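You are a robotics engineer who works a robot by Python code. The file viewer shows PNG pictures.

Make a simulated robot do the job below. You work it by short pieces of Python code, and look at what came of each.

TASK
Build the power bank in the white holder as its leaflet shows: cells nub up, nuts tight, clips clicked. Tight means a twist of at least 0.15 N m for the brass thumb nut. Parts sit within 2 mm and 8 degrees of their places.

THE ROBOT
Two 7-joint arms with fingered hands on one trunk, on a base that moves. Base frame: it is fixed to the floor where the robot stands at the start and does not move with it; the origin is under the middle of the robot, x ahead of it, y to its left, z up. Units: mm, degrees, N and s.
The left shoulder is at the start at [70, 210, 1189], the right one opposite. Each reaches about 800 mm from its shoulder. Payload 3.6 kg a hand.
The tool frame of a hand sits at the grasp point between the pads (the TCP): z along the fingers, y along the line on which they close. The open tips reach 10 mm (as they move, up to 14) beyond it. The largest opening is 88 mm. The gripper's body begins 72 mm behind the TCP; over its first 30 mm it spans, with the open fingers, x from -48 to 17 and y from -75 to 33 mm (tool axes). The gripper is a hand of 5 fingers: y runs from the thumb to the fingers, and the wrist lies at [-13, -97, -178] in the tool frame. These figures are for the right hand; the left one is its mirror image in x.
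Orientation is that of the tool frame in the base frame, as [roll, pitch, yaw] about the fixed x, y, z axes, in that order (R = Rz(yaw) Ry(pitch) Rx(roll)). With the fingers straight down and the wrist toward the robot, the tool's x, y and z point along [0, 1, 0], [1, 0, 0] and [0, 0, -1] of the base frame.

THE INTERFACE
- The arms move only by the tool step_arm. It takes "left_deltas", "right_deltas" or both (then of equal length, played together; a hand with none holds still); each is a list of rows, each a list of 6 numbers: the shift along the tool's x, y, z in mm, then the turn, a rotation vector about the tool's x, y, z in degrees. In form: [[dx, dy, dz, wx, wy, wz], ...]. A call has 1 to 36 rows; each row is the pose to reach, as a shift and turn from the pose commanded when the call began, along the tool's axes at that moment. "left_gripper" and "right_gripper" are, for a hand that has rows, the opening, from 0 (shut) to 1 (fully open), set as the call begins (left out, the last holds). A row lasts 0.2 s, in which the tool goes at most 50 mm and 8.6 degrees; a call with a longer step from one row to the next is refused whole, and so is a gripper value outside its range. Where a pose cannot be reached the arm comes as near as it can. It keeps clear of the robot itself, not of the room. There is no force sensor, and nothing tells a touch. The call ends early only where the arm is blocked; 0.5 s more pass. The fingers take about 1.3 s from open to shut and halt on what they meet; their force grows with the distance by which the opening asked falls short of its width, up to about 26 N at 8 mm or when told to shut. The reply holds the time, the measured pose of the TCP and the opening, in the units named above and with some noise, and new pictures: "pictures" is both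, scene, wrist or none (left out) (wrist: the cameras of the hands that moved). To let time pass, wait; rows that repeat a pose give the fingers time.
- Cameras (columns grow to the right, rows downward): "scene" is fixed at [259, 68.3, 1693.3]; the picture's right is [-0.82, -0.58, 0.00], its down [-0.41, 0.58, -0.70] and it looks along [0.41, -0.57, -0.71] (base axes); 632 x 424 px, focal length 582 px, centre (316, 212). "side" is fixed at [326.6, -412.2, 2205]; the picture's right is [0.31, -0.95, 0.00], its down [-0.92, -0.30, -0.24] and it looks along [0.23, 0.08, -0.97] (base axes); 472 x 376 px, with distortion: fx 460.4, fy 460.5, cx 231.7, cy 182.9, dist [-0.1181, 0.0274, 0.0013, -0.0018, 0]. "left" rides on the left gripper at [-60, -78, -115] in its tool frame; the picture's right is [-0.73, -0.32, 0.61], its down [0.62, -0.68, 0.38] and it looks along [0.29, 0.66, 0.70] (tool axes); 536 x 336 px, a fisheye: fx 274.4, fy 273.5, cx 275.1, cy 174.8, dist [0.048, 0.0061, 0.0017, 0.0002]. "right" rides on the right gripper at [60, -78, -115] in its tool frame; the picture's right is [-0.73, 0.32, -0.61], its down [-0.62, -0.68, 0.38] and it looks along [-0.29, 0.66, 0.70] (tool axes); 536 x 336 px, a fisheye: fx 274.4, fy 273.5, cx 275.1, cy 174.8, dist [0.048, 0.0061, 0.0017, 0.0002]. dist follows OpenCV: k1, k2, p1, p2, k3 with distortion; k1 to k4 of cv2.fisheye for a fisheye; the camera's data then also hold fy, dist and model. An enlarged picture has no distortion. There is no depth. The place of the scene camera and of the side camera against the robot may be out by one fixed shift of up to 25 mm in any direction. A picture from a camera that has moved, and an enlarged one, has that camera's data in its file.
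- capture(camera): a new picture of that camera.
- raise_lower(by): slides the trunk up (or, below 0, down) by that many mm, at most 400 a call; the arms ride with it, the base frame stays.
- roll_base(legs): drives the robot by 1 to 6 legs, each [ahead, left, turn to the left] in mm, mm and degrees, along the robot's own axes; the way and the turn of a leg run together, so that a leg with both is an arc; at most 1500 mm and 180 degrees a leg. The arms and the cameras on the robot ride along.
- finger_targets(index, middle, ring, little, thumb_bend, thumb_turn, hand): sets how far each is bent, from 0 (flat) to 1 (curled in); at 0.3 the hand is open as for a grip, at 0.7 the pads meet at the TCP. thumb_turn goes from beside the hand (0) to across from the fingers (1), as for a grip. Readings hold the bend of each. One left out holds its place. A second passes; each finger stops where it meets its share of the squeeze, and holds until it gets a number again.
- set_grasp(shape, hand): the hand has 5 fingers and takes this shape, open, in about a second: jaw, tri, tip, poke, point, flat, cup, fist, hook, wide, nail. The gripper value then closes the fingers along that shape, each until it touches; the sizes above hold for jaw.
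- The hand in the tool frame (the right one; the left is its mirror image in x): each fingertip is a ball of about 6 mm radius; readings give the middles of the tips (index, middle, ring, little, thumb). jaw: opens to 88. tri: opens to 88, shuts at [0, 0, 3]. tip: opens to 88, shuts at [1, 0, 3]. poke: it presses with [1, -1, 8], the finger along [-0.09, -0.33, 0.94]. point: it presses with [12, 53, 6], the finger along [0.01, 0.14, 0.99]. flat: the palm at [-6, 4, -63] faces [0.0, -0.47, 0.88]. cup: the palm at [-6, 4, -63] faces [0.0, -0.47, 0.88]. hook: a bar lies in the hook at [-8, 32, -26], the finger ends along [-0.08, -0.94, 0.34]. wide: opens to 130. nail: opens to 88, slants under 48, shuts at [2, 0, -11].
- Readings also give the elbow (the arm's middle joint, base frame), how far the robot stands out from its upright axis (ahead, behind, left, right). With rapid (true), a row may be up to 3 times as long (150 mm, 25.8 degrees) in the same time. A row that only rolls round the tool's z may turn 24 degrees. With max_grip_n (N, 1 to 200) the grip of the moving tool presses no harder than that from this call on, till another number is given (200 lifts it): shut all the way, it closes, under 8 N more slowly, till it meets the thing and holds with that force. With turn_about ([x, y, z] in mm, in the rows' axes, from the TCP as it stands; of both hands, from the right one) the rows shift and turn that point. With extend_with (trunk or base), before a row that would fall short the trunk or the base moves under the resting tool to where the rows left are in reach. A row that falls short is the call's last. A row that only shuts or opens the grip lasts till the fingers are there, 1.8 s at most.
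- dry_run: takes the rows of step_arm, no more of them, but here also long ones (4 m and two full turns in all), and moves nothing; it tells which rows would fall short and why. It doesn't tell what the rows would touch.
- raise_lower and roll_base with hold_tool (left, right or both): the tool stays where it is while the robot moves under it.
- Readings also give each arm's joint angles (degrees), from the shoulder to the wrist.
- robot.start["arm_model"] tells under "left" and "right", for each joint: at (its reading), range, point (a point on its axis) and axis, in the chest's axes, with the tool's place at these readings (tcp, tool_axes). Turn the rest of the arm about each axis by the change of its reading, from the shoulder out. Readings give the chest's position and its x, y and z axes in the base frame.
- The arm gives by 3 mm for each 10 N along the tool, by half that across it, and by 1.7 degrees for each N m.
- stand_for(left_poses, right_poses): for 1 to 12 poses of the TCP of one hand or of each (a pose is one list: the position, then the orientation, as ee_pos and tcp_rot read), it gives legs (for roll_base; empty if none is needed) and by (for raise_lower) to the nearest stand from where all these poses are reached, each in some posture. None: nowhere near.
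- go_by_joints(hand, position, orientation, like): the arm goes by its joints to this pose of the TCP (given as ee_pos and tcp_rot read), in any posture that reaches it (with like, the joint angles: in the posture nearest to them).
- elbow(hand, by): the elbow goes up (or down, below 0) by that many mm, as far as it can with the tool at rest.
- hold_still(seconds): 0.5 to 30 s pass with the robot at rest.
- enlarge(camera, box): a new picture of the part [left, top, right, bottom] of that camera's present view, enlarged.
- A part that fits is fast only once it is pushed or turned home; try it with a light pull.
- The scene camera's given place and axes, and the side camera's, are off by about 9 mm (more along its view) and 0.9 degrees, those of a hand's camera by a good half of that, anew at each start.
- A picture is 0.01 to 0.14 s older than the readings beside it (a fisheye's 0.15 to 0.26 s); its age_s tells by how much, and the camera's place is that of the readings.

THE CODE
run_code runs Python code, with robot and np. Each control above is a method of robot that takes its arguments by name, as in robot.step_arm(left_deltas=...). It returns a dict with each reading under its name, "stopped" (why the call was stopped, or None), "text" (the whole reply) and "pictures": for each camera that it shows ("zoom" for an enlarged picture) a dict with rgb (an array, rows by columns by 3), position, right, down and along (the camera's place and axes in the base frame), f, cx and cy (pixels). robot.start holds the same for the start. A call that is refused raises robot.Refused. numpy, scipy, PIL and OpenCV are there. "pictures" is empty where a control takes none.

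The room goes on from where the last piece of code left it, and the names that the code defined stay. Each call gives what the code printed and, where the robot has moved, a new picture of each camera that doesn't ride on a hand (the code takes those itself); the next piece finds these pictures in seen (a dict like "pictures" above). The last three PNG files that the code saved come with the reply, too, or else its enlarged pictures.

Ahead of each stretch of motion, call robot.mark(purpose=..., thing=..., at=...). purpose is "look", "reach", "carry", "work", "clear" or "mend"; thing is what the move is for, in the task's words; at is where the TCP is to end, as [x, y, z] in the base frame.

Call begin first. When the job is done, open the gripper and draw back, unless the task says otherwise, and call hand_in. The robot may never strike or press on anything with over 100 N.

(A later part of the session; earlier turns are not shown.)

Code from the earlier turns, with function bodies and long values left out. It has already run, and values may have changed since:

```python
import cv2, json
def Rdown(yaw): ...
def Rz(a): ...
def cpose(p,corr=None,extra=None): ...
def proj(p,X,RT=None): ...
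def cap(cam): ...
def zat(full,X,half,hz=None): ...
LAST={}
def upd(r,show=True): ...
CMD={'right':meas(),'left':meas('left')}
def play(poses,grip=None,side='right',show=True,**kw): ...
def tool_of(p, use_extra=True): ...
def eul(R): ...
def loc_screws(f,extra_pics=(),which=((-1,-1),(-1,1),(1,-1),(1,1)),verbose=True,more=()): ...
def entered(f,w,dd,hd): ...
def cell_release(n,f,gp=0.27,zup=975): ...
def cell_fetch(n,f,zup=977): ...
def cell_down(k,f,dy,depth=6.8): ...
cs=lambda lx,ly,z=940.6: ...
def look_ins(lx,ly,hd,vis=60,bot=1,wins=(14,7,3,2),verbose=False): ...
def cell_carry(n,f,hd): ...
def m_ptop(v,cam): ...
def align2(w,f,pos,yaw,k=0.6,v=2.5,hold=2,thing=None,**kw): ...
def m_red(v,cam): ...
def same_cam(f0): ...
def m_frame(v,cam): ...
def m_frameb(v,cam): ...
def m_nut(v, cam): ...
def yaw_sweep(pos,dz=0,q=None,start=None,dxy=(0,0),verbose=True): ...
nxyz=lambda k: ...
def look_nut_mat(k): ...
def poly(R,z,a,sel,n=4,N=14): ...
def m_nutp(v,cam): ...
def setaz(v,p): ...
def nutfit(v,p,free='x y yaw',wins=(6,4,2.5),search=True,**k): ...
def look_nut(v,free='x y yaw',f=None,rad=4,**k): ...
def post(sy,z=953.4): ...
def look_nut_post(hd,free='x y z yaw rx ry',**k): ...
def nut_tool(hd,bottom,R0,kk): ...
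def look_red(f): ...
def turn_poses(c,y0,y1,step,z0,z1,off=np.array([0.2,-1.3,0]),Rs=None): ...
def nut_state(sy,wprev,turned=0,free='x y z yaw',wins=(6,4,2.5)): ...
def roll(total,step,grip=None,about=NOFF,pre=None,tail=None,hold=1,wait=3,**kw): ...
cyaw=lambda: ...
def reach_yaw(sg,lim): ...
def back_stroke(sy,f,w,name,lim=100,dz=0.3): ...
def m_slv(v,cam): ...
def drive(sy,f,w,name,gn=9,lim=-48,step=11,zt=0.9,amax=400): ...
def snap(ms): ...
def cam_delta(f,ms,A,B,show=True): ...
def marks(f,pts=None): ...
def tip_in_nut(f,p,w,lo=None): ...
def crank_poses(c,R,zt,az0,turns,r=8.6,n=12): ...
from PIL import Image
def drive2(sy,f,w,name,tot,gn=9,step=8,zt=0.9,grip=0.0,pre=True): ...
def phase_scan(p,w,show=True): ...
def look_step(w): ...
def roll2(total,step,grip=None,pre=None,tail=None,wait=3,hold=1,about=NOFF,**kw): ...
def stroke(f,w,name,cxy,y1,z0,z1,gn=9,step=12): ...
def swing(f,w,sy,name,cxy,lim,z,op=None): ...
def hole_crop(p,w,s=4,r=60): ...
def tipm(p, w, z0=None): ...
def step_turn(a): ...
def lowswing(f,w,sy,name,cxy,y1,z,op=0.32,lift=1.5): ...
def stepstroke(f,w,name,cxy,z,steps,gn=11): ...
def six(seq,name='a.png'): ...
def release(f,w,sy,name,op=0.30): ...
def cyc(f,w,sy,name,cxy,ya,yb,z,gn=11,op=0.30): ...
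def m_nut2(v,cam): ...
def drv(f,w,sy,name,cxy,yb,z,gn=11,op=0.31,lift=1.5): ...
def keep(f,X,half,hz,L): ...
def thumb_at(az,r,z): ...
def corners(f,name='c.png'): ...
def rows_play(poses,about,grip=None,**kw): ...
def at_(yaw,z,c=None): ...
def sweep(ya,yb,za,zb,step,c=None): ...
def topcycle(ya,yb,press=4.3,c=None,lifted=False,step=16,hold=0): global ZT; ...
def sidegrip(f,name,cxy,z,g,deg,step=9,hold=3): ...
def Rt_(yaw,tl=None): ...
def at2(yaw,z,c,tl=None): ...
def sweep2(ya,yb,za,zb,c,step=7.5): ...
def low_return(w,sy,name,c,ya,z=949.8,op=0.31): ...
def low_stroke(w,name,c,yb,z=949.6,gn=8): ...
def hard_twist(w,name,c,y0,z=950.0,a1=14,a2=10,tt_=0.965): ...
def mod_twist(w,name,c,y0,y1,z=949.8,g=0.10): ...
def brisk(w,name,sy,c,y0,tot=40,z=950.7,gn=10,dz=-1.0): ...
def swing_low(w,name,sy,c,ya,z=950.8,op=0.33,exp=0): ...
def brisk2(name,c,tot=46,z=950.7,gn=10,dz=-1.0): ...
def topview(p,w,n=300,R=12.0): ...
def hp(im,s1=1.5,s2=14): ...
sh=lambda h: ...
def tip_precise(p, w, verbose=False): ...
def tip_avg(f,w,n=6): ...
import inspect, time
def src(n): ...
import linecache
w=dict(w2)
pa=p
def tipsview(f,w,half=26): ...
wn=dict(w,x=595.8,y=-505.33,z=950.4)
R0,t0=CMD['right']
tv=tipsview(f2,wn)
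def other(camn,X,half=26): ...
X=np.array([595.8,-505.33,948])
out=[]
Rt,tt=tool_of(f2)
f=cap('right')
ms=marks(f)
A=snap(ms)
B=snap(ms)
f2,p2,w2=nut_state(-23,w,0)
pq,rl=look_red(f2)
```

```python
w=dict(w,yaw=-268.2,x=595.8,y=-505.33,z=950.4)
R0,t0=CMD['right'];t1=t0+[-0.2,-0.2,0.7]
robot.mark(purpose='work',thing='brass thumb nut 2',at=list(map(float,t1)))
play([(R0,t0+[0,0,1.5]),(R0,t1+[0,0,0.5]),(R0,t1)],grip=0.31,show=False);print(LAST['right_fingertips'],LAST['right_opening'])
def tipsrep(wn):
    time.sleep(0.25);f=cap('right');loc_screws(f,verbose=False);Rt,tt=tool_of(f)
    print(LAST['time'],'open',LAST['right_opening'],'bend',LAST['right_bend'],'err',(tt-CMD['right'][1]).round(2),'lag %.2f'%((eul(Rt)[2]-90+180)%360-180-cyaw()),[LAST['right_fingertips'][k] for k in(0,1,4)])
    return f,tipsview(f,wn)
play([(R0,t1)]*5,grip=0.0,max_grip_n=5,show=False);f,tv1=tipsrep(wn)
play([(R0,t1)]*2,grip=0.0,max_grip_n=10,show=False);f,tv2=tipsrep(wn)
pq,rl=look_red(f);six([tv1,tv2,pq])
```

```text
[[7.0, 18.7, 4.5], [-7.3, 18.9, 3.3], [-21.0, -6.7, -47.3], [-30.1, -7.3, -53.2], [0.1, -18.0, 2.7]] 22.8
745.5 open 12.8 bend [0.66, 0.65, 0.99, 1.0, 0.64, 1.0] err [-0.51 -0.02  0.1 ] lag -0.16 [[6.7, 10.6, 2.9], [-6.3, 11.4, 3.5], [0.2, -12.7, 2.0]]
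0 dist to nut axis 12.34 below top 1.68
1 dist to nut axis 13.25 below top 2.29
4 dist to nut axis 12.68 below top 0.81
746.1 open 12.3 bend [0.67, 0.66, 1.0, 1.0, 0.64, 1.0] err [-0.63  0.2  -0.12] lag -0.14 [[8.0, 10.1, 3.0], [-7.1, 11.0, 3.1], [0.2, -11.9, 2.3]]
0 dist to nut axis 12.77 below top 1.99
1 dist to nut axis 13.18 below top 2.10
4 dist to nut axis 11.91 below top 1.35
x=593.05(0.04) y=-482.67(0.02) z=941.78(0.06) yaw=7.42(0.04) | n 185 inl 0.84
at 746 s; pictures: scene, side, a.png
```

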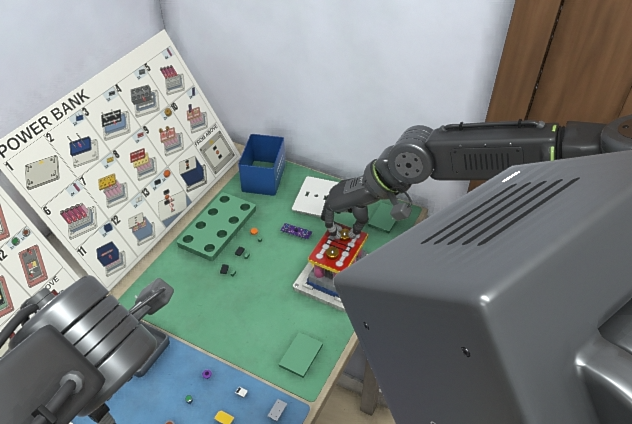

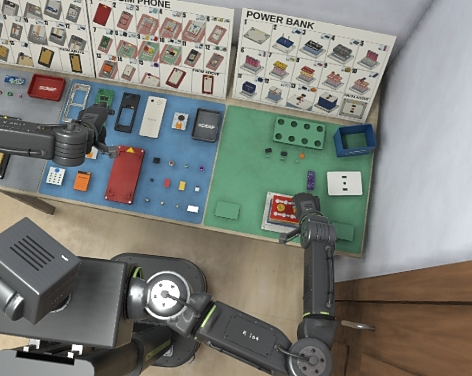

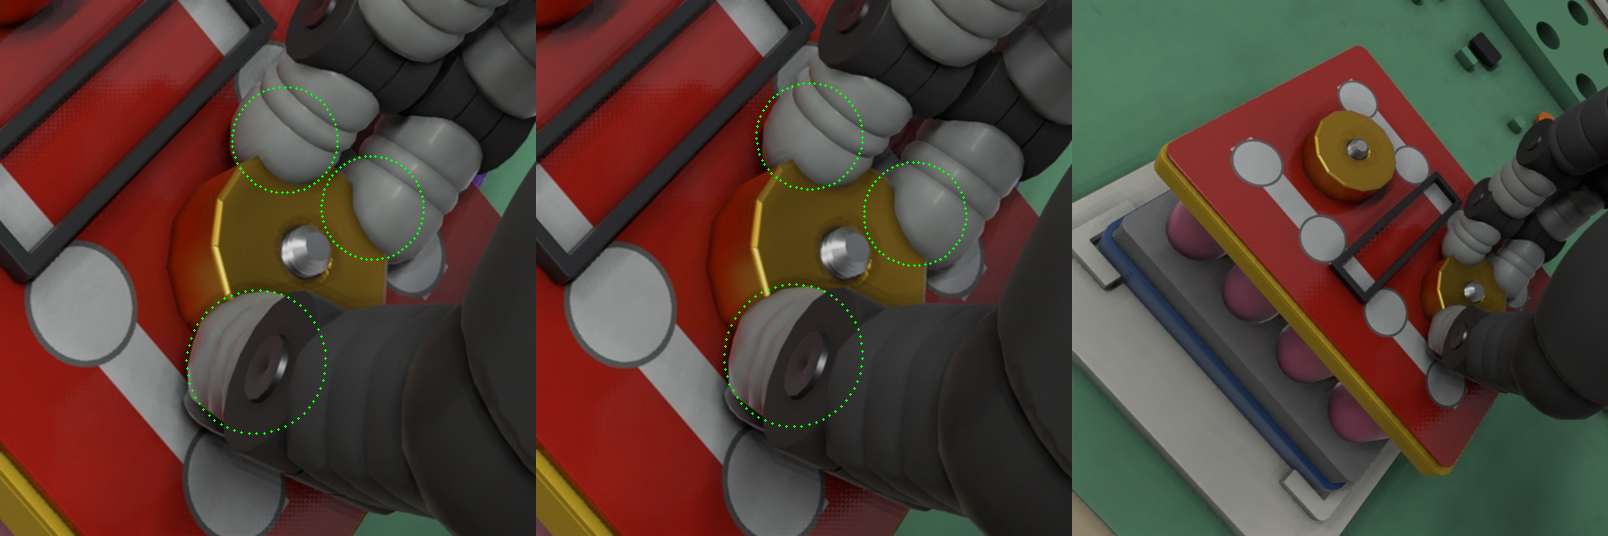

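```python
R0,t0=CMD['right']
robot.mark(purpose='work',thing='brass thumb nut 2',at=list(map(float,t0+R0@[1.5,0,0])))
upd(robot.finger_targets(index=0.54,middle=0.61,thumb_bend=0.62,thumb_turn=0.945,hand='right'),False)
print(LAST['right_bend'],LAST['right_fingertips'])
t1=t0+R0@[1.5,0,0]+[0,0,-0.4]
play([(R0,t1),(R0,t1)],max_grip_n=200,show=False)
f,tv=tipsrep(wn);Rt,tt=tool_of(f);print('nut in tool',(Rt.T@([595.8,-505.33,950.4]-tt)).round(2));six([tv])
```

```text
[0.57, 0.61, 1.0, 1.0, 0.62, 0.96] [[8.5, 20.4, 3.0], [-7.4, 16.5, 3.1], [-20.9, -3.6, -55.1], [-30.9, -5.3, -59.1], [8.0, -18.5, 3.2]]
748.0 open 26.8 bend [0.54, 0.61, 1.0, 1.0, 0.62, 0.96] err [-0.01 -2.23  0.9 ] lag -0.16 [[8.9, 24.2, 1.9], [-7.4, 16.5, 3.1], [7.0, -18.2, 3.1]]
0 dist to nut axis 25.07 below top 0.35
1 dist to nut axis 18.27 below top 1.53
4 dist to nut axis 19.45 below top 1.47
nut in tool [1.16 0.35 1.6 ]
at 748 s; pictures: scene, side, a.png
```

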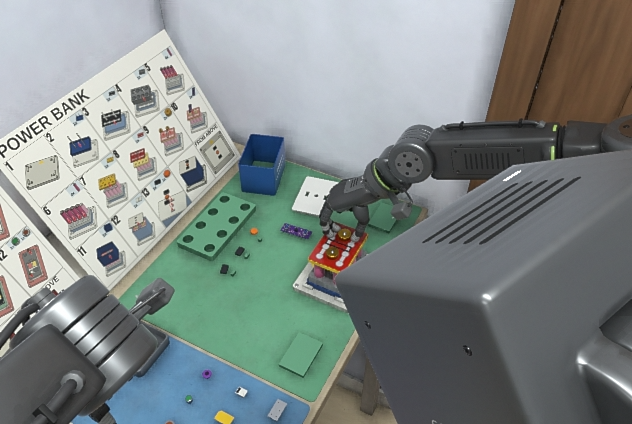

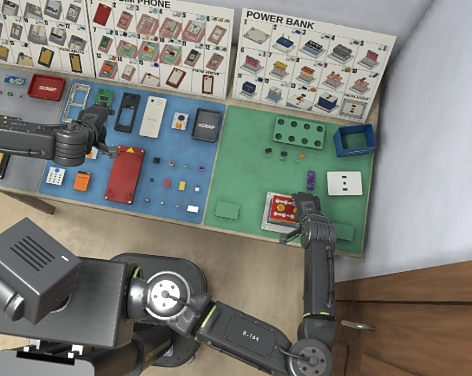

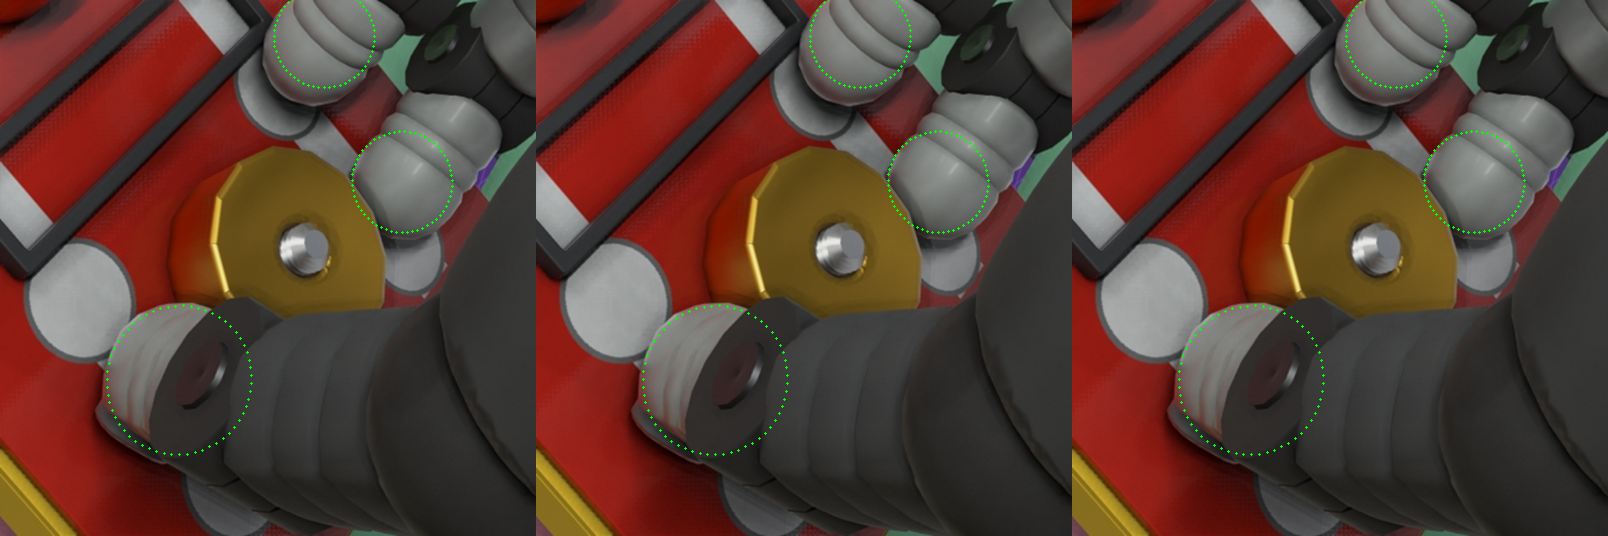

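```python
ms=marks(f);A=snap(ms)
robot.mark(purpose='work',thing='brass thumb nut 2',at=list(map(float,CMD['right'][1])))
upd(robot.finger_targets(middle=0.715,thumb_bend=0.735,hand='right'),False)
f2,tv=tipsrep(wn)
B=snap(ms);e=cam_delta(f,ms,A,B)
pq,rl=look_red(f2);six([tv,pq])
```

```text
748.8 open 20.2 bend [0.54, 0.68, 1.0, 1.0, 0.68, 0.97] err [-0.71 -2.78  1.54] lag -0.39 [[9.7, 22.2, 4.0], [-10.5, 6.3, 3.9], [7.5, -12.6, 2.6]]
0 dist to nut axis 22.58 below top 1.74
1 dist to nut axis 12.97 below top 1.64
4 dist to nut axis 15.08 below top 0.38
marks 9 turn deg [-0.01 -0.17 -0.24] +- 0.005 shift [-0.69 -0.48  0.62] rms 1.03 => twist 0.140 N m
x=593.23(0.04) y=-482.52(0.02) z=941.66(0.06) yaw=7.48(0.03) | n 197 inl 0.80
at 749 s; pictures: scene, side, a.png
```

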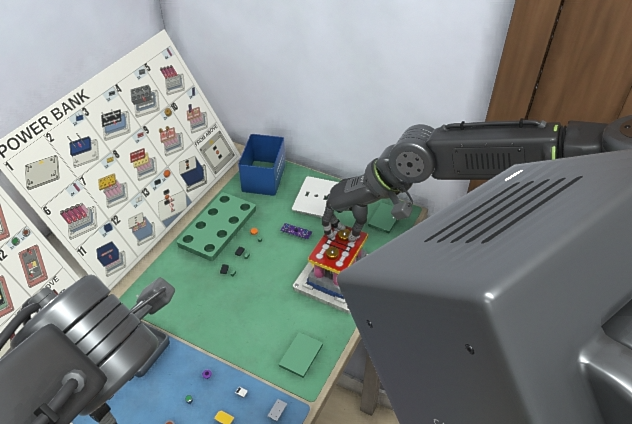

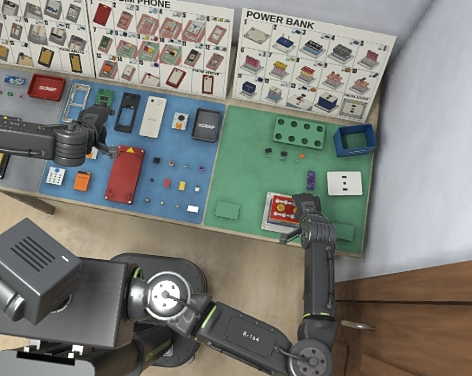

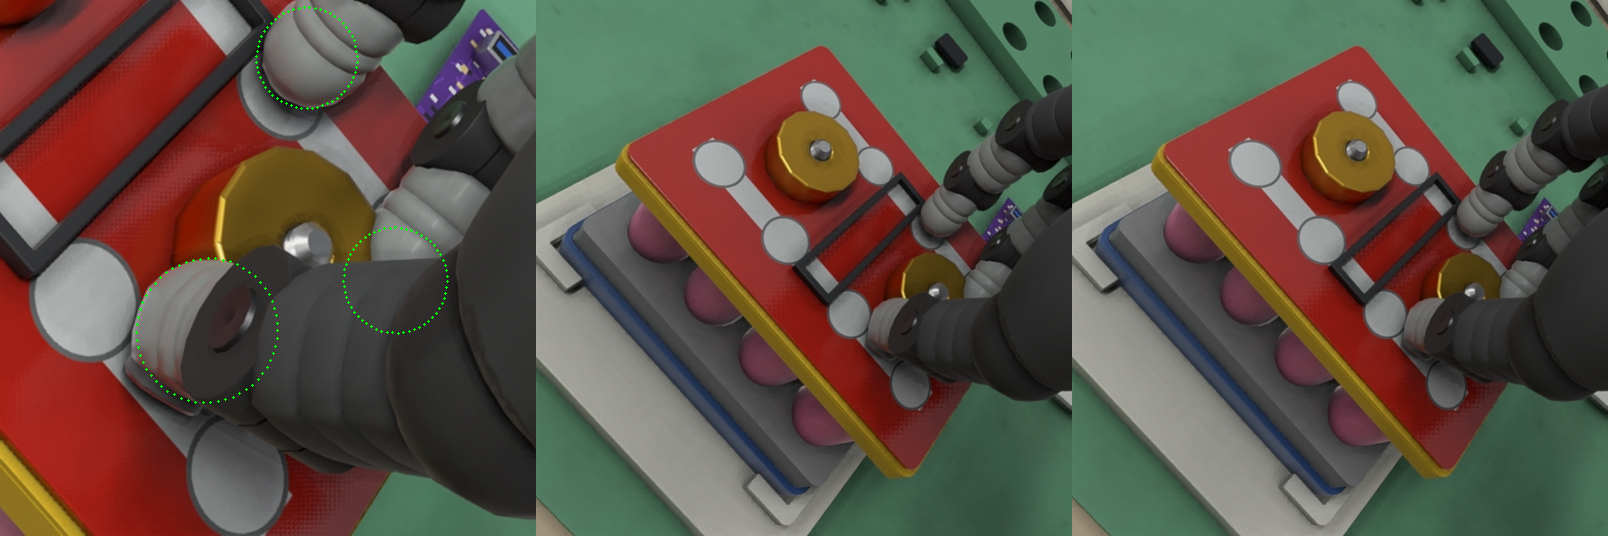

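```python
upd(robot.hold_still(seconds=0.5),False)
f2,tv=tipsrep(wn)
B=snap(ms);e=cam_delta(f,ms,A,B)
def fixedviews(f2,X=np.array([595.8,-505.33,948])):
    Rt,tt=tool_of(f2);out=[]
    for camn in('scene','side'):
        g=cap(camn);p=zat(g,X,28,8);im=p['rgb'].copy();o=cpose(p)[1]
        for k,r in((0,5.5),(1,5.5),(4,6.3)):
            c=tt+Rt@np.array(LAST['right_fingertips'][k]);d=(c-o)/np.linalg.norm(c-o);a=np.cross(d,[0,0.1,1.]);a/=np.linalg.norm(a);b=np.cross(d,a)
            th=np.linspace(0,2*np.pi,24);uv=proj(p,c+r*(np.outer(np.cos(th),a)+np.outer(np.sin(th),b)))
            for u,v in uv: cv2.circle(im,(int(u),int(v)),1,(0,255,0),-1)
        out.append(cv2.resize(im,None,fx=800/im.shape[0],fy=800/im.shape[0],interpolation=cv2.INTER_CUBIC)[:800])
    h=min(o.shape[0] for o in out)
    Image.fromarray(np.hstack([o[:h] for o in out])).save('a.png')
fixedviews(f2)
```

```text
749.3 open 18.3 bend [0.53, 0.7, 1.0, 1.0, 0.69, 0.95] err [-0.43 -2.15  0.6 ] lag -0.12 [[8.2, 25.0, 2.9], [-9.5, 5.3, 4.3], [10.3, -7.2, 2.6]]
0 dist to nut axis 25.35 below top 1.59
1 dist to nut axis 11.40 below top 2.99
4 dist to nut axis 12.26 below top 1.31
marks 9 turn deg [-0.04 -0.12  0.02] +- 0.005 shift [-0.42  0.19 -0.3 ] rms 0.54 => twist -0.011 N m
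at 750 s; pictures: scene, side
```

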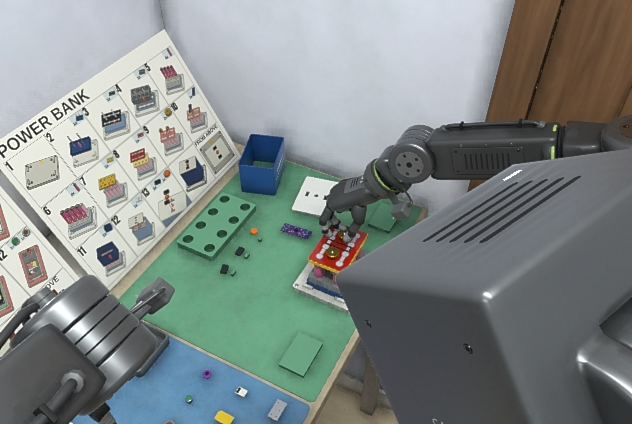

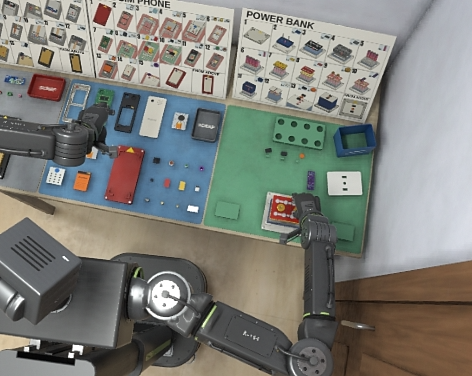

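```python
f2,p2,w2=nut_state(-23,w,0)
six([pa,p2,tv])
import os;print(os.getcwd())
```

```text
x=595.20(0.11) y=-505.19(0.03) z=951.02(0.13) yaw=-269.23(0.59) | n 31 inl 0.77
   nut in tool [[1.28 0.2  0.68]] open 18.3
   t 749.3 screws 2 tool [ 595.48 -506.46  951.7 ] yaw 21.87 err [-0.43 -2.15  0.6 ] | tip over nut 3.50 (0.00) q [  86.  116. -106.  116.   92.  -35.  -15.]
/workdir/runs/start0
at 750 s; pictures: a.png
```

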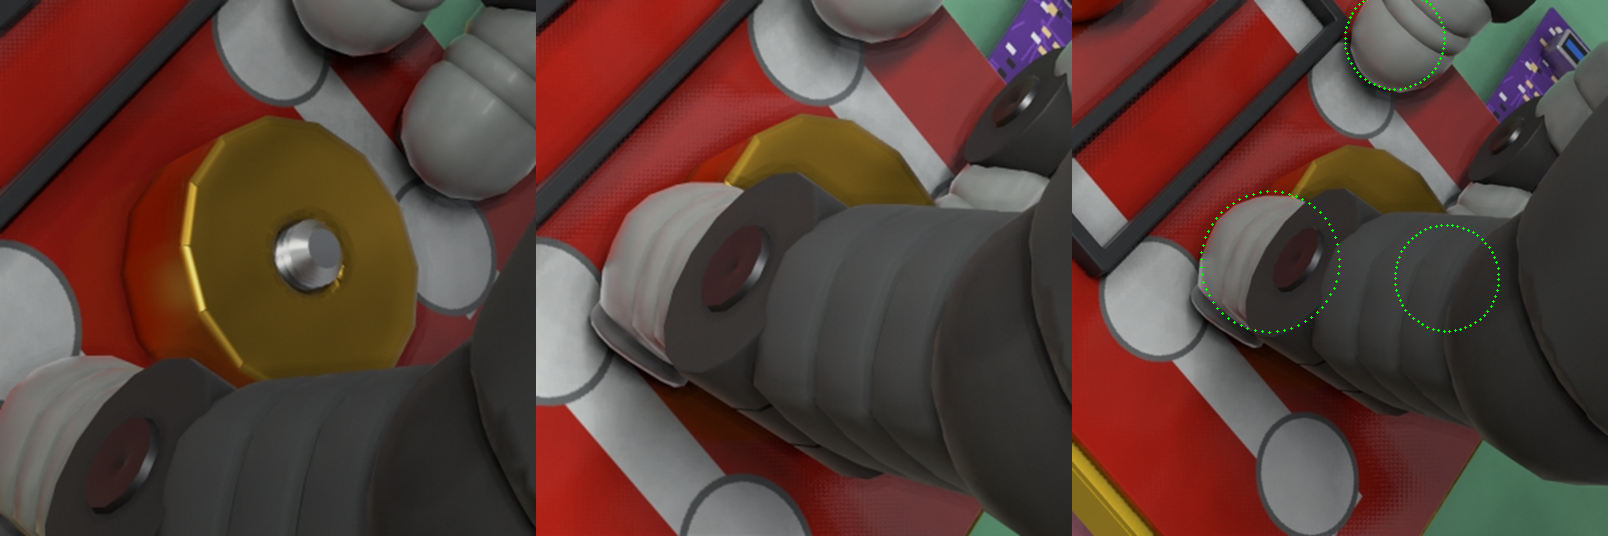

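```python
cands=[]
def scan(name,o,d=0):
    if isinstance(o,dict) and 'rgb' in o and isinstance(o['rgb'],np.ndarray): cands.append((name,o['rgb']))
    elif isinstance(o,np.ndarray) and o.ndim==3 and o.shape[2]==3 and o.dtype==np.uint8 and o.shape[0]>150: cands.append((name,o))
    elif isinstance(o,(list,tuple)) and d<2 and len(o)<40:
        for i,x in enumerate(o): scan('%s[%d]'%(name,i),x,d+1)
for k,v in list(globals().items()):
    if not k.startswith('_') and k not in('cands','A','B','C','ps_'): scan(k,v)
def brass(im):
    h=cv2.cvtColor(im,cv2.COLOR_RGB2HSV);return ((h[...,0]>17)&(h[...,0]<28)&(h[...,1]>150)).mean()
sel=[(n,im) for n,im in cands if brass(im)>0.02]
print(len(cands),[n for n,_ in sel])
T=[]
for n,im in sel[:40]:
    t=cv2.resize(im,(260,260));cv2.putText(t,n,(3,16),0,0.55,(0,255,255),2);T.append(t)
while len(T)%6: T.append(np.zeros((260,260,3),np.uint8))
Image.fromarray(np.vstack([np.hstack(T[i:i+6]) for i in range(0,len(T),6)])).save('b.png')
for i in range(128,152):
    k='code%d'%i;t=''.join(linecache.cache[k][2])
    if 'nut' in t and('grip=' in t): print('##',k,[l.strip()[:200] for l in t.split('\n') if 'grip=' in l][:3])
```

```text
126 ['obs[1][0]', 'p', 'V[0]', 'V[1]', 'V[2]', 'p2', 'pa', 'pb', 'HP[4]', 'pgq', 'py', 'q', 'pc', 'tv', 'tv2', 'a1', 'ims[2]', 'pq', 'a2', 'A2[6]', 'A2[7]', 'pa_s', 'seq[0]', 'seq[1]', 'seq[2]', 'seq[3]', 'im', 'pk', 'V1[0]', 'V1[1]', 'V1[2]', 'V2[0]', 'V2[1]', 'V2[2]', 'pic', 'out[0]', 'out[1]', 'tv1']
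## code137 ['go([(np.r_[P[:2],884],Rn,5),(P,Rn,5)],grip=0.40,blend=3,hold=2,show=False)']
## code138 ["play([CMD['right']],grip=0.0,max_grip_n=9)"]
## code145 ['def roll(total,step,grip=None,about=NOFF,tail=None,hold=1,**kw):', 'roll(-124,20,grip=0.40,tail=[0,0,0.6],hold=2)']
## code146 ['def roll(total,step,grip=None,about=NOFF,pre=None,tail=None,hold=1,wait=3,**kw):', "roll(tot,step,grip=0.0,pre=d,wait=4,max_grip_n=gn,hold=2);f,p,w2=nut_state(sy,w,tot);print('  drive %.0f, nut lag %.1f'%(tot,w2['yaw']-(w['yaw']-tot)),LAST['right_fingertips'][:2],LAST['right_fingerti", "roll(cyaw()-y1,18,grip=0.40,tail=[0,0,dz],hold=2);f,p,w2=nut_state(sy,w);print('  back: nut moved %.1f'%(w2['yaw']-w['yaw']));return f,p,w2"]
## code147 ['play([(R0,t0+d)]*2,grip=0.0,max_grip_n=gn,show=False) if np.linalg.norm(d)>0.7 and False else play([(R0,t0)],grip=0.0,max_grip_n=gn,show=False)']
at 750 s; pictures: b.png
```

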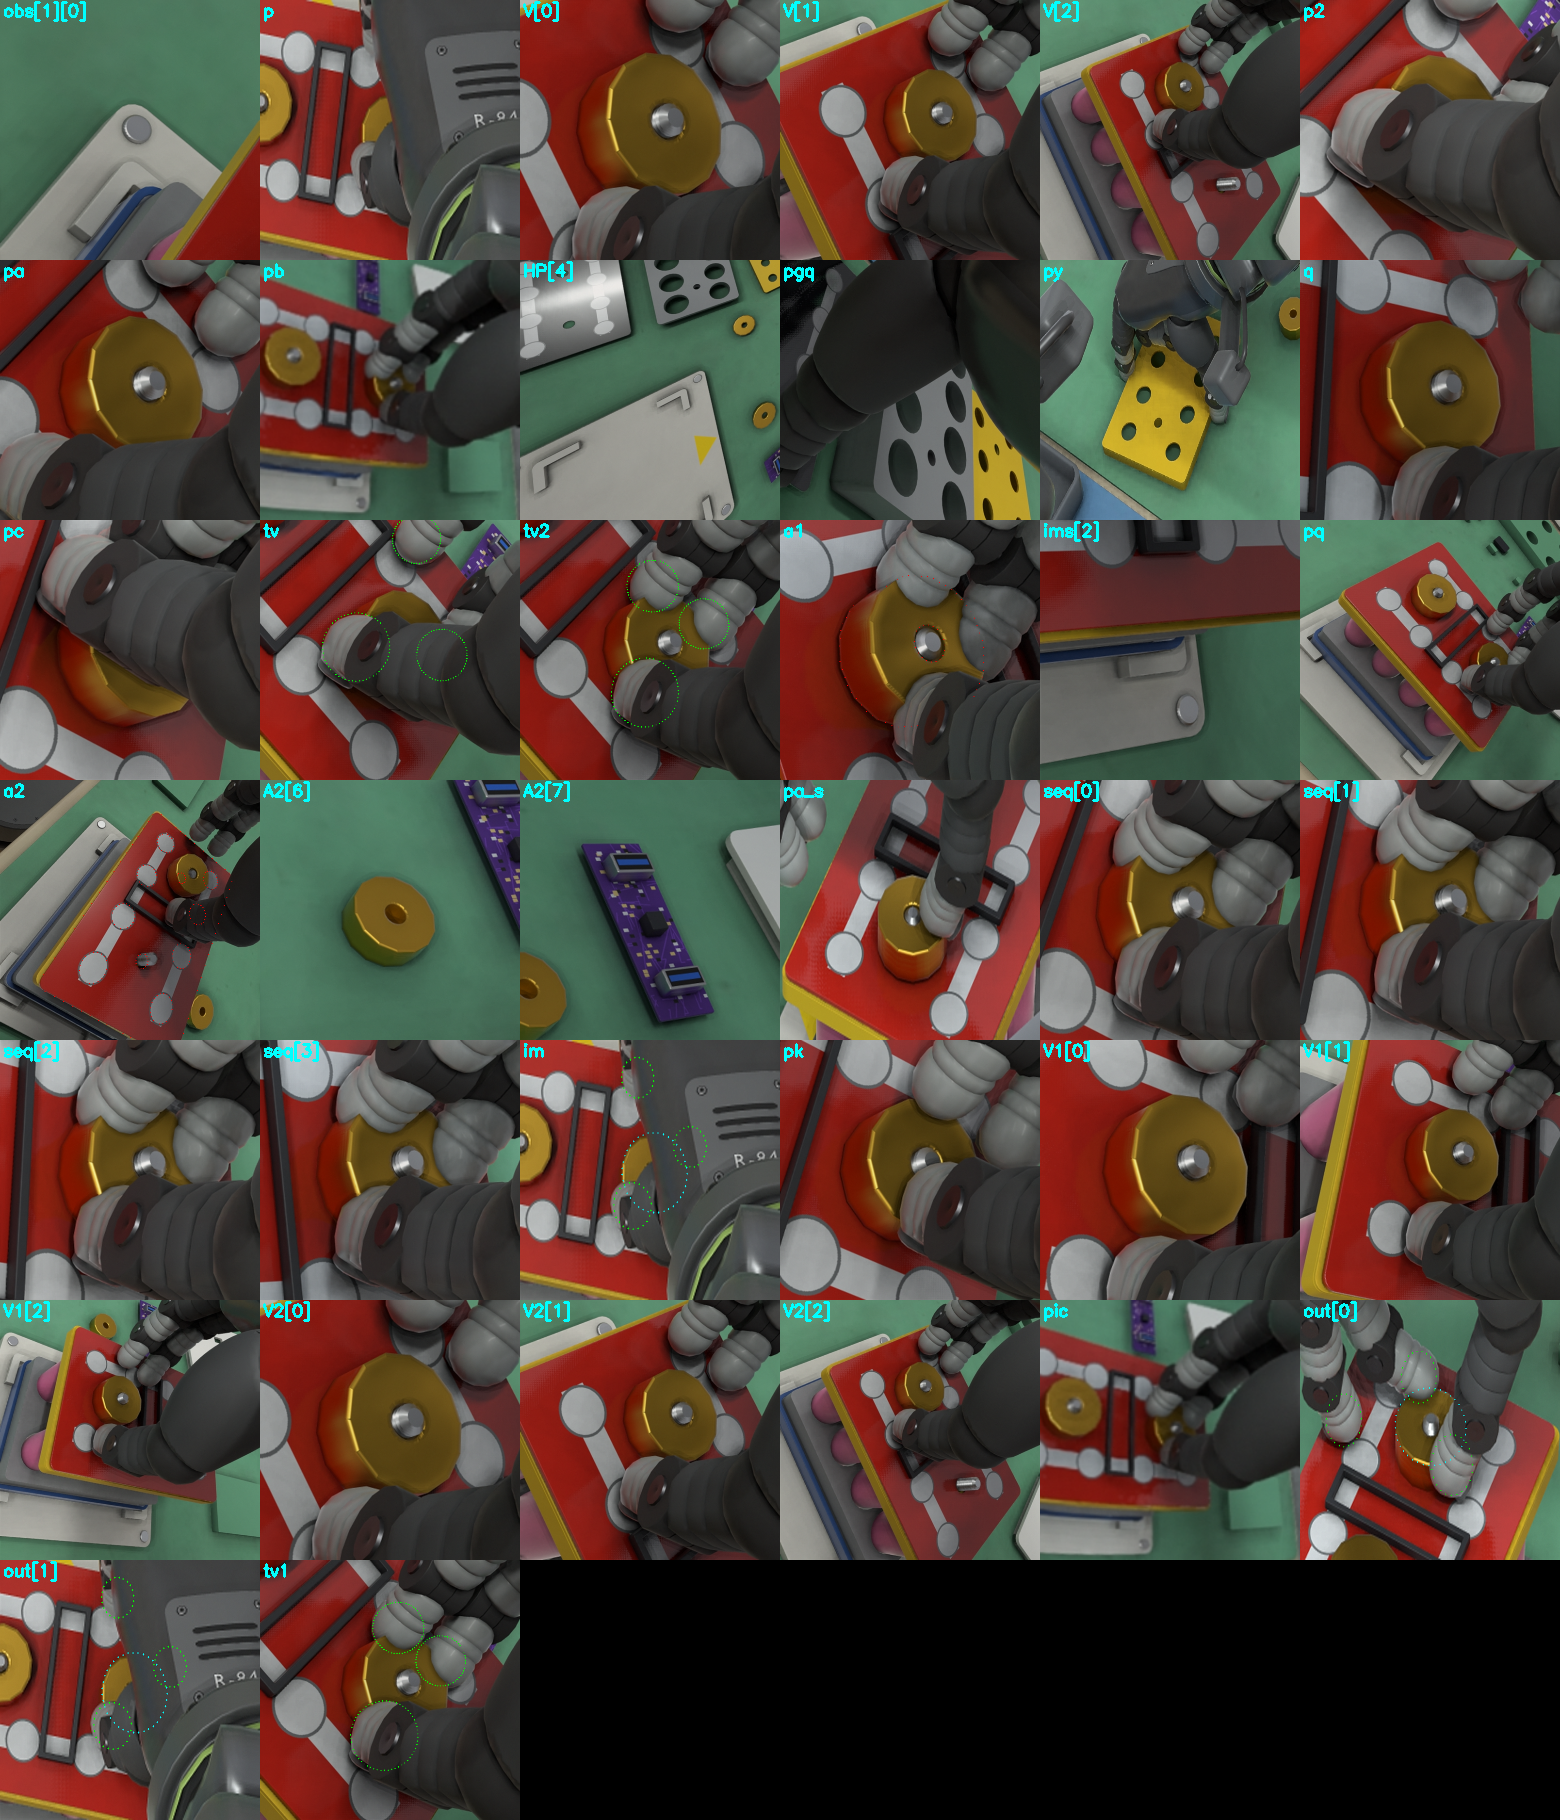

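```python
def spanner(name,angs=(20,33),dz=-0.8,about=np.array([0.6,-0.3,0.])):
    R0,t0=CMD['right'];robot.mark(purpose='work',thing=name,at=list(map(float,t0+[0,0,dz])))
    b=list(map(float,R0.T@np.array([0,0,dz])));rows=[b+[0,0,0.]]+[b+[0,0,float(a)] for a in angs]
    r=robot.step_arm(right_deltas=rows,turn_about=list(map(float,about)),pictures='wrist');upd(r,False)
    R=R0@Rz(angs[-1]);CMD['right']=(R,t0+R0@about+[0,0,dz]-R@about)
    print(LAST['time'],LAST['right_tcp_rot'],LAST['right_opening'],LAST['right_bend'],[LAST['right_fingertips'][k] for k in(0,1,4)]);return dict(rgb=r['pictures']['right']['rgb'][130:330,170:370])
pic=spanner('brass thumb nut 2')
f2,tv=tipsrep(wn);pq,rl=look_red(f2)
upd(robot.finger_targets(middle=0.60,thumb_bend=0.60,hand='right'),False)
f2,p2,w2=nut_state(-23,w,0)
for tr in(8,16): print(look_nut(dict(w,yaw=w['yaw']-tr,rx=0,ry=0),'x y z yaw',f=f2,rad=3,wins=(6,4,2.5))[2]['yaw'])
six([pic,tv,p2])
```

```text
750.7 [179.8, 0.2, 78.8] 16.5 [0.54, 0.69, 1.0, 1.0, 0.71, 0.96] [[7.4, 24.2, 3.3], [-11.0, 6.0, 3.9], [8.8, -8.3, 3.0]]
750.7 open 16.5 bend [0.54, 0.69, 1.0, 1.0, 0.71, 0.96] err [-1.49 -1.25  1.96] lag 0.72 [[7.4, 24.2, 3.3], [-11.0, 6.0, 3.9], [8.8, -8.3, 3.0]]
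0 dist to nut axis 23.57 below top 1.43
1 dist to nut axis 12.54 below top 1.99
4 dist to nut axis 12.76 below top 1.19
x=593.24(0.03) y=-482.62(0.02) z=941.59(0.06) yaw=7.66(0.03) | n 215 inl 0.86
x=595.81(0.05) y=-505.43(0.06) z=950.31(0.09) yaw=-267.11(0.39) | n 65 inl 0.78
   nut in tool [[-1.63 -0.91  1.82]] open 50.3
   t 752.1 screws 3 tool [ 597.   -504.    952.14] yaw -10.99 err [1.4  0.51 1.84] | tip over nut 2.08 (0.07) q [  92.  117. -111.  127.   49.  -47.   49.]
x=595.83(0.05) y=-505.45(0.06) z=950.28(0.09) yaw=-267.19(0.40) | n 64 inl 0.80
   nut in tool [[-1.64 -0.89  1.85]] open 50.3
-267.1881294691449
x=595.79(0.06) y=-505.42(0.06) z=950.34(0.09) yaw=-292.91(0.40) | n 63 inl 0.75
   nut in tool [[-1.62 -0.93  1.8 ]] open 50.3
-292.91458672190856
at 752 s; pictures: scene, side, a.png
```

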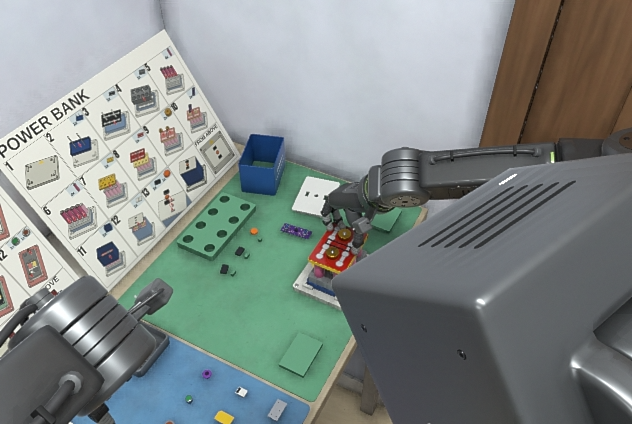

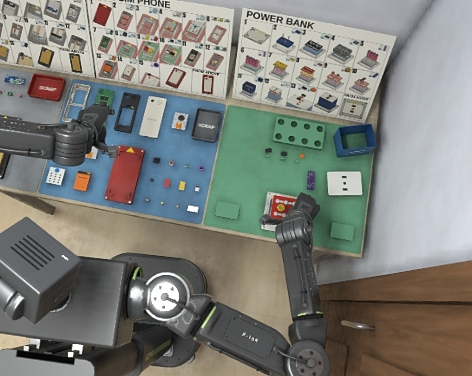

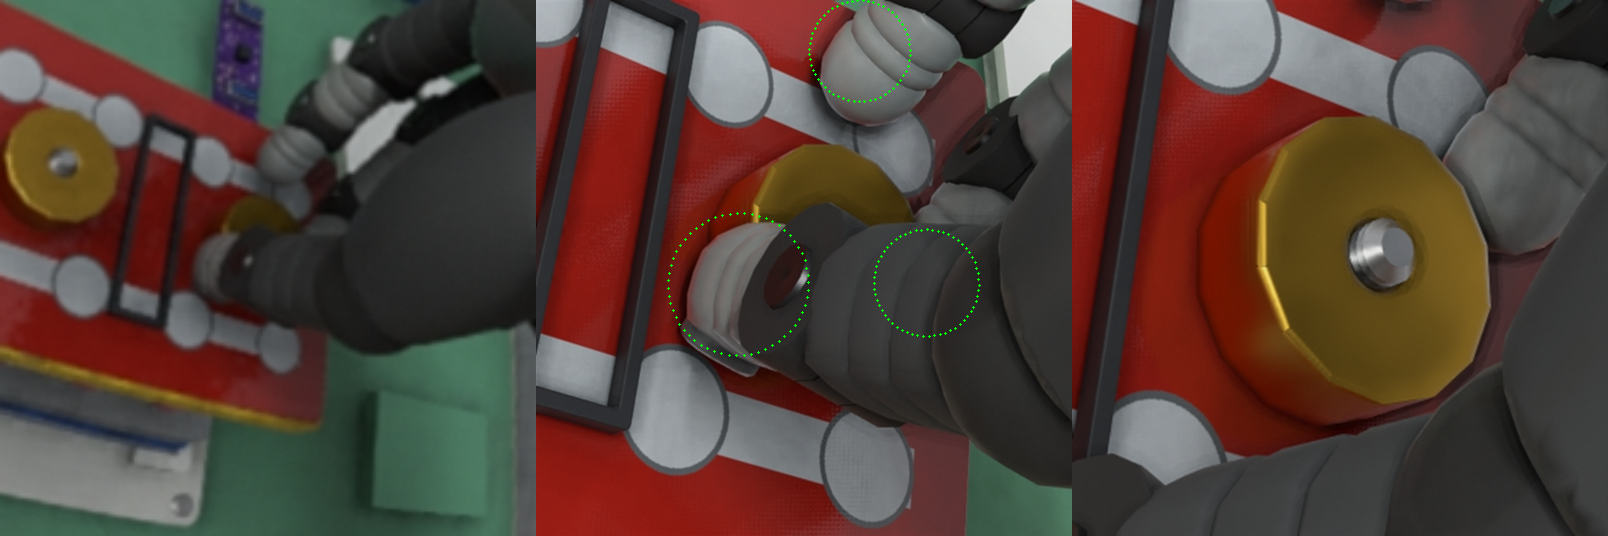

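```python
print(LAST['right_bend'],LAST['right_fingertips'],LAST['right_shape'])
Rt,tt=tool_of(f2)
im=cv2.resize(pic['rgb'],None,fx=4,fy=4,interpolation=cv2.INTER_CUBIC)
for c_,r_,col in(([8.8,-8.3,3.0],6.3,(0,255,0)),([7.4,24.2,3.3],5.5,(0,255,0)),([-11,6,3.9],5.5,(0,255,0))):
    c=tt+Rt@np.array(c_);o=cpose(f2)[1];d=(c-o)/np.linalg.norm(c-o);a=np.cross(d,[0,0,1.]);a/=np.linalg.norm(a);b=np.cross(d,a);th=np.linspace(0,2*np.pi,40)
    for u,v in proj(f2,c+r_*(np.outer(np.cos(th),a)+np.outer(np.sin(th),b))): cv2.circle(im,(int((u-170+.5)*4),int((v-130+.5)*4)),1,col,-1)
now=cv2.resize(f2['rgb'][130:330,170:370],None,fx=4,fy=4,interpolation=cv2.INTER_CUBIC)
Image.fromarray(np.hstack([im,now])).save('a.png')
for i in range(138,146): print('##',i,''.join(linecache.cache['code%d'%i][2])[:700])
```

```text
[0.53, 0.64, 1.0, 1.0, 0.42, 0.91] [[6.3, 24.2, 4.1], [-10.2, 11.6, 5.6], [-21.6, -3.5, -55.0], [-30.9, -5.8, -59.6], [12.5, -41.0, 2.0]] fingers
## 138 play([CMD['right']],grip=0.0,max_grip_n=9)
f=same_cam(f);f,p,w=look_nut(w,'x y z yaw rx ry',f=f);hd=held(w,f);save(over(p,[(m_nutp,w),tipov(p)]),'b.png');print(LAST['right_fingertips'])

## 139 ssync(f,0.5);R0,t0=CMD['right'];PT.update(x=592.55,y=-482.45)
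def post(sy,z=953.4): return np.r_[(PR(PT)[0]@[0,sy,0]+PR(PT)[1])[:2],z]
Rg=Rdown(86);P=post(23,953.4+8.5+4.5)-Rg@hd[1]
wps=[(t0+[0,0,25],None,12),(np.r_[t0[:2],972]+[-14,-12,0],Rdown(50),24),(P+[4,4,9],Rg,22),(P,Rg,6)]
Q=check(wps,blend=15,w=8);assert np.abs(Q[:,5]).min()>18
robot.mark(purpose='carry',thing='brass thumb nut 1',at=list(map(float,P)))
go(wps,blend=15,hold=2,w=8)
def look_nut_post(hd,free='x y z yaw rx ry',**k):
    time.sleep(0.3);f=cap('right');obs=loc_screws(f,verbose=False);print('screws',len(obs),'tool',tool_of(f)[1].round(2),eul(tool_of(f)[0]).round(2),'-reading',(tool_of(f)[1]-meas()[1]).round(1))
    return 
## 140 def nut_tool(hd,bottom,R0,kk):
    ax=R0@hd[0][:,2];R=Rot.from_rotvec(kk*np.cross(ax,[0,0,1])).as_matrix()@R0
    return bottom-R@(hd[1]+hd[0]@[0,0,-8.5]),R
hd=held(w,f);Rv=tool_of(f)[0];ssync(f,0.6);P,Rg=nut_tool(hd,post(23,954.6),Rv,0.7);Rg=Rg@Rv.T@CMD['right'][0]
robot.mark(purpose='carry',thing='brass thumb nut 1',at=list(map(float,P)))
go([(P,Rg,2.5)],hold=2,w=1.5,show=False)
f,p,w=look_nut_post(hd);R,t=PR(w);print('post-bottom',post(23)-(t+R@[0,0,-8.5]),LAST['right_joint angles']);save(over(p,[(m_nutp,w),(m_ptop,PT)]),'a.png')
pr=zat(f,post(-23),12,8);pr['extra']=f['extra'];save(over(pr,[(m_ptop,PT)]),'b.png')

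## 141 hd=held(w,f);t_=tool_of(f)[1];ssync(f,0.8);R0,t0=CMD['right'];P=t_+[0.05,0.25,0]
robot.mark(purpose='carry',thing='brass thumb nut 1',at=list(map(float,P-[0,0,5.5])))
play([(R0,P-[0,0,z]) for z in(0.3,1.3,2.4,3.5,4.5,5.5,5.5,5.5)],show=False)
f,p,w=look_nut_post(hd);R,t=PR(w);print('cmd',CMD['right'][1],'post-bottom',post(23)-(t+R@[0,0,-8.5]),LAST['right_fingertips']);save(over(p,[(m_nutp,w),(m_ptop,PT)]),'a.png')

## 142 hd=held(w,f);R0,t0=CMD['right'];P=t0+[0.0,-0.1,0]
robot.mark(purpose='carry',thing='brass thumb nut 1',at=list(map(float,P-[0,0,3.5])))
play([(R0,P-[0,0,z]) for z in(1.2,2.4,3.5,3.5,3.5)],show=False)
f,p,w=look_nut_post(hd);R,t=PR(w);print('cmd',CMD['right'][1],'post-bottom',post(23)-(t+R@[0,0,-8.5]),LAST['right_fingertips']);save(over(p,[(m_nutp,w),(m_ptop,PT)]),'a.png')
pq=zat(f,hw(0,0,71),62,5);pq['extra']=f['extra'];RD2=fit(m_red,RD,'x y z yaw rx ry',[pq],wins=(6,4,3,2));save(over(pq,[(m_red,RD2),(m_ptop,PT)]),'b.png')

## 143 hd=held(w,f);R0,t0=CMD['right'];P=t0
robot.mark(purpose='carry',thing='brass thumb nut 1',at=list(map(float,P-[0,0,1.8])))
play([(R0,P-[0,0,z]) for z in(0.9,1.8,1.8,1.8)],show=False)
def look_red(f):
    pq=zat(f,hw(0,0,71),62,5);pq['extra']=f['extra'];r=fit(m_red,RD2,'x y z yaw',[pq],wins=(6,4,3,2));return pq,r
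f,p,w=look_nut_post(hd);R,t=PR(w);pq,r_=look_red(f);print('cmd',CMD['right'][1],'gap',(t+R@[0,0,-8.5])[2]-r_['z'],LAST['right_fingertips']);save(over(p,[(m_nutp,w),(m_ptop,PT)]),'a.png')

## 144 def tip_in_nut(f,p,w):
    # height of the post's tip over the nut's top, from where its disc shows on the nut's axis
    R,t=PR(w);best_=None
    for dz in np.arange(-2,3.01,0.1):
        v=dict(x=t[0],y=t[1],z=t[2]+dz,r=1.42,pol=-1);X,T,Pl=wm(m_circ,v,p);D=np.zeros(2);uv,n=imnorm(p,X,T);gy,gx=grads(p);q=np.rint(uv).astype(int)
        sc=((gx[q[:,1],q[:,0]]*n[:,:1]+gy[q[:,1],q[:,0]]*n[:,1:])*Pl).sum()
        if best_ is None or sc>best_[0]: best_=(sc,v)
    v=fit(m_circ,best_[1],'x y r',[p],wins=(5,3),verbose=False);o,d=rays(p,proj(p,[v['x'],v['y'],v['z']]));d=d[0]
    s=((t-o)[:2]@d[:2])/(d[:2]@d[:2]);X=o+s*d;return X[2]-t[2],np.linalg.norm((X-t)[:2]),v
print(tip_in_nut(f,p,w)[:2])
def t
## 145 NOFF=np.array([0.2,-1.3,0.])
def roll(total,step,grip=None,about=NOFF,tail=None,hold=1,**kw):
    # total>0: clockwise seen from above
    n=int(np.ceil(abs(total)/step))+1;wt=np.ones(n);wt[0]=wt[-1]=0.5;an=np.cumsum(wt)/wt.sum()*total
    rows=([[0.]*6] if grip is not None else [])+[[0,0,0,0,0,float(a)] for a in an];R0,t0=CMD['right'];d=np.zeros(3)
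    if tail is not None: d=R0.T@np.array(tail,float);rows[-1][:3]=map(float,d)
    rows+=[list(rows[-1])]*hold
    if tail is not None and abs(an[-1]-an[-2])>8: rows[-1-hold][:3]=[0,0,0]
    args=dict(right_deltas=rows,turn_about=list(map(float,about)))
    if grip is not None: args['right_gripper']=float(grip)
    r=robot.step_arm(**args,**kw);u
at 752 s; pictures: a.png
```

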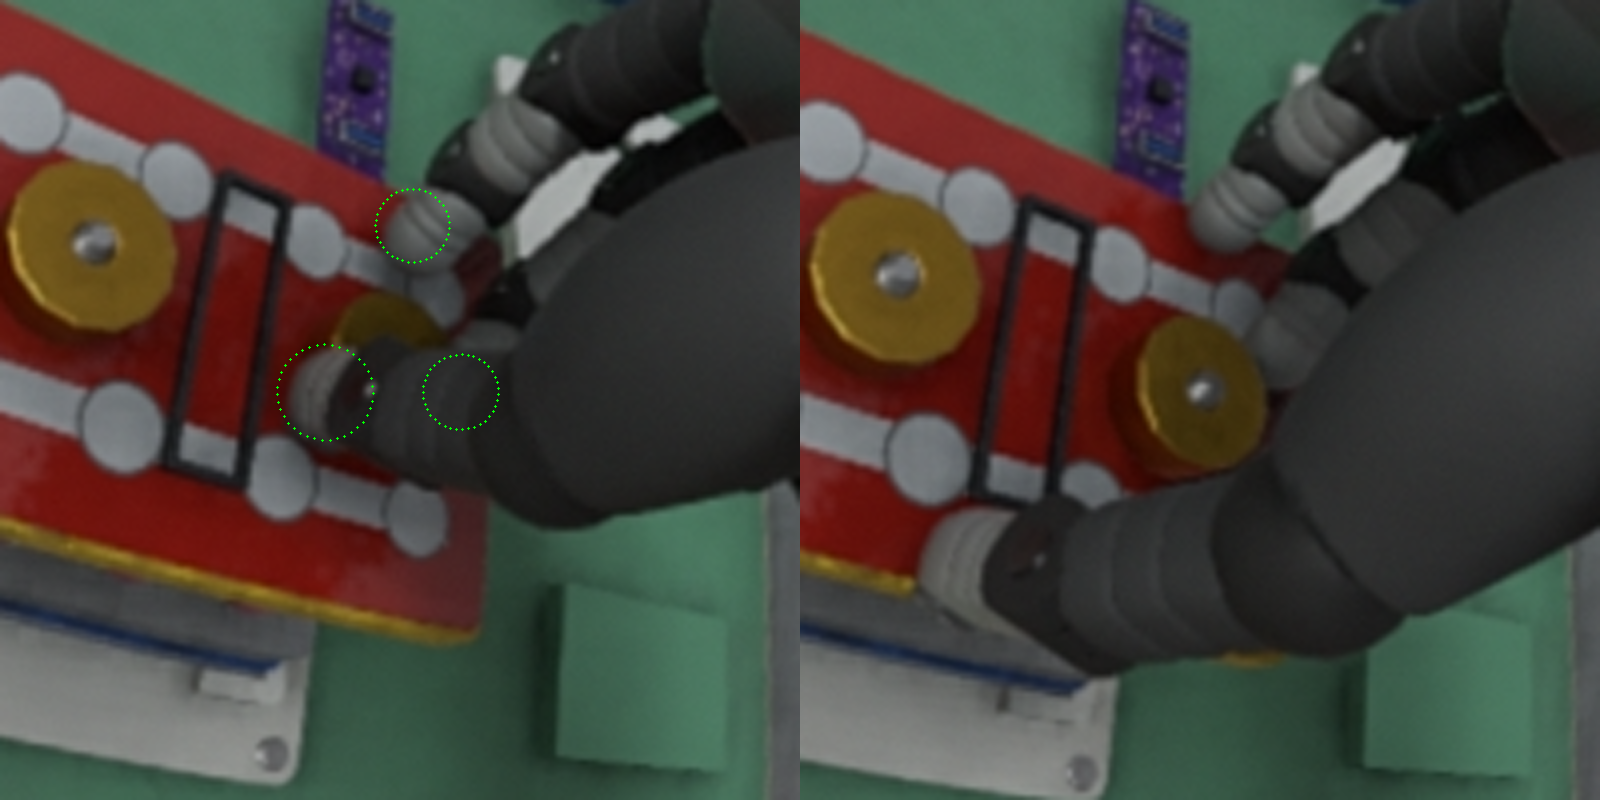

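```python
w=dict(w,yaw=-267.8)
def pose_for(yaw,z,c,off):
    R=Rdown(yaw);return R,np.r_[c[:2],z]-R@np.r_[off,0.]
cN=np.array([595.8,-505.4])
robot.mark(purpose='work',thing='brass thumb nut 2',at=list(map(float,pose_for(22,951,cN,(-4.3,-0.5))[1])))
play([pose_for(-11,953.5,cN,(-1.6,-3))]+[pose_for(y,954,cN,(-2.5,-3)) for y in(-6,2,10,17,22)],show=False)
upd(robot.finger_targets(index=0.52,middle=0.58,thumb_bend=0.59,thumb_turn=1.0,hand='right'),False);print(LAST['right_bend'],LAST['right_fingertips'])
play([pose_for(22,952,cN,(-4.3,-0.8)),pose_for(22,950.8,cN,(-4.3,-0.5)),pose_for(22,950.8,cN,(-4.3,-0.5))],show=False)
f,tv=tipsrep(wn);Rt,tt=tool_of(f);print('nut in tool',(Rt.T@([595.8,-505.33,950.4]-tt)).round(2));f,p,w2=nut_state(-23,w,0);pa=p;six([tv,p])
```

```text
[0.52, 0.57, 1.0, 1.0, 0.58, 1.0] [[4.9, 24.4, 3.3], [-9.4, 20.2, 4.2], [-20.8, -3.4, -55.3], [-31.3, -4.8, -60.0], [0.6, -19.6, 1.9]]
756.4 open 29.8 bend [0.52, 0.57, 1.0, 1.0, 0.59, 1.0] err [0.07 0.21 0.91] lag 0.05 [[4.6, 25.5, 3.9], [-9.7, 19.3, 3.1], [-0.1, -19.2, 3.4]]
0 dist to nut axis 27.64 below top 2.52
1 dist to nut axis 20.62 below top 1.72
4 dist to nut axis 19.06 below top 2.15
nut in tool [-4.4  -0.62  1.31]
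x=596.11(0.12) y=-505.49(0.03) z=949.93(0.15) yaw=-267.25(0.54) | n 48 inl 0.62
   nut in tool [[-4.66 -0.4   1.77]] open 29.8
   t 756.4 screws 2 tool [ 594.72 -501.02  951.7 ] yaw 22.05 err [0.07 0.2  0.9 ] | tip over nut 2.20 (0.06) q [  84.  116. -105.  117.   92.  -34.  -14.]
at 756 s; pictures: scene, side, a.png
```

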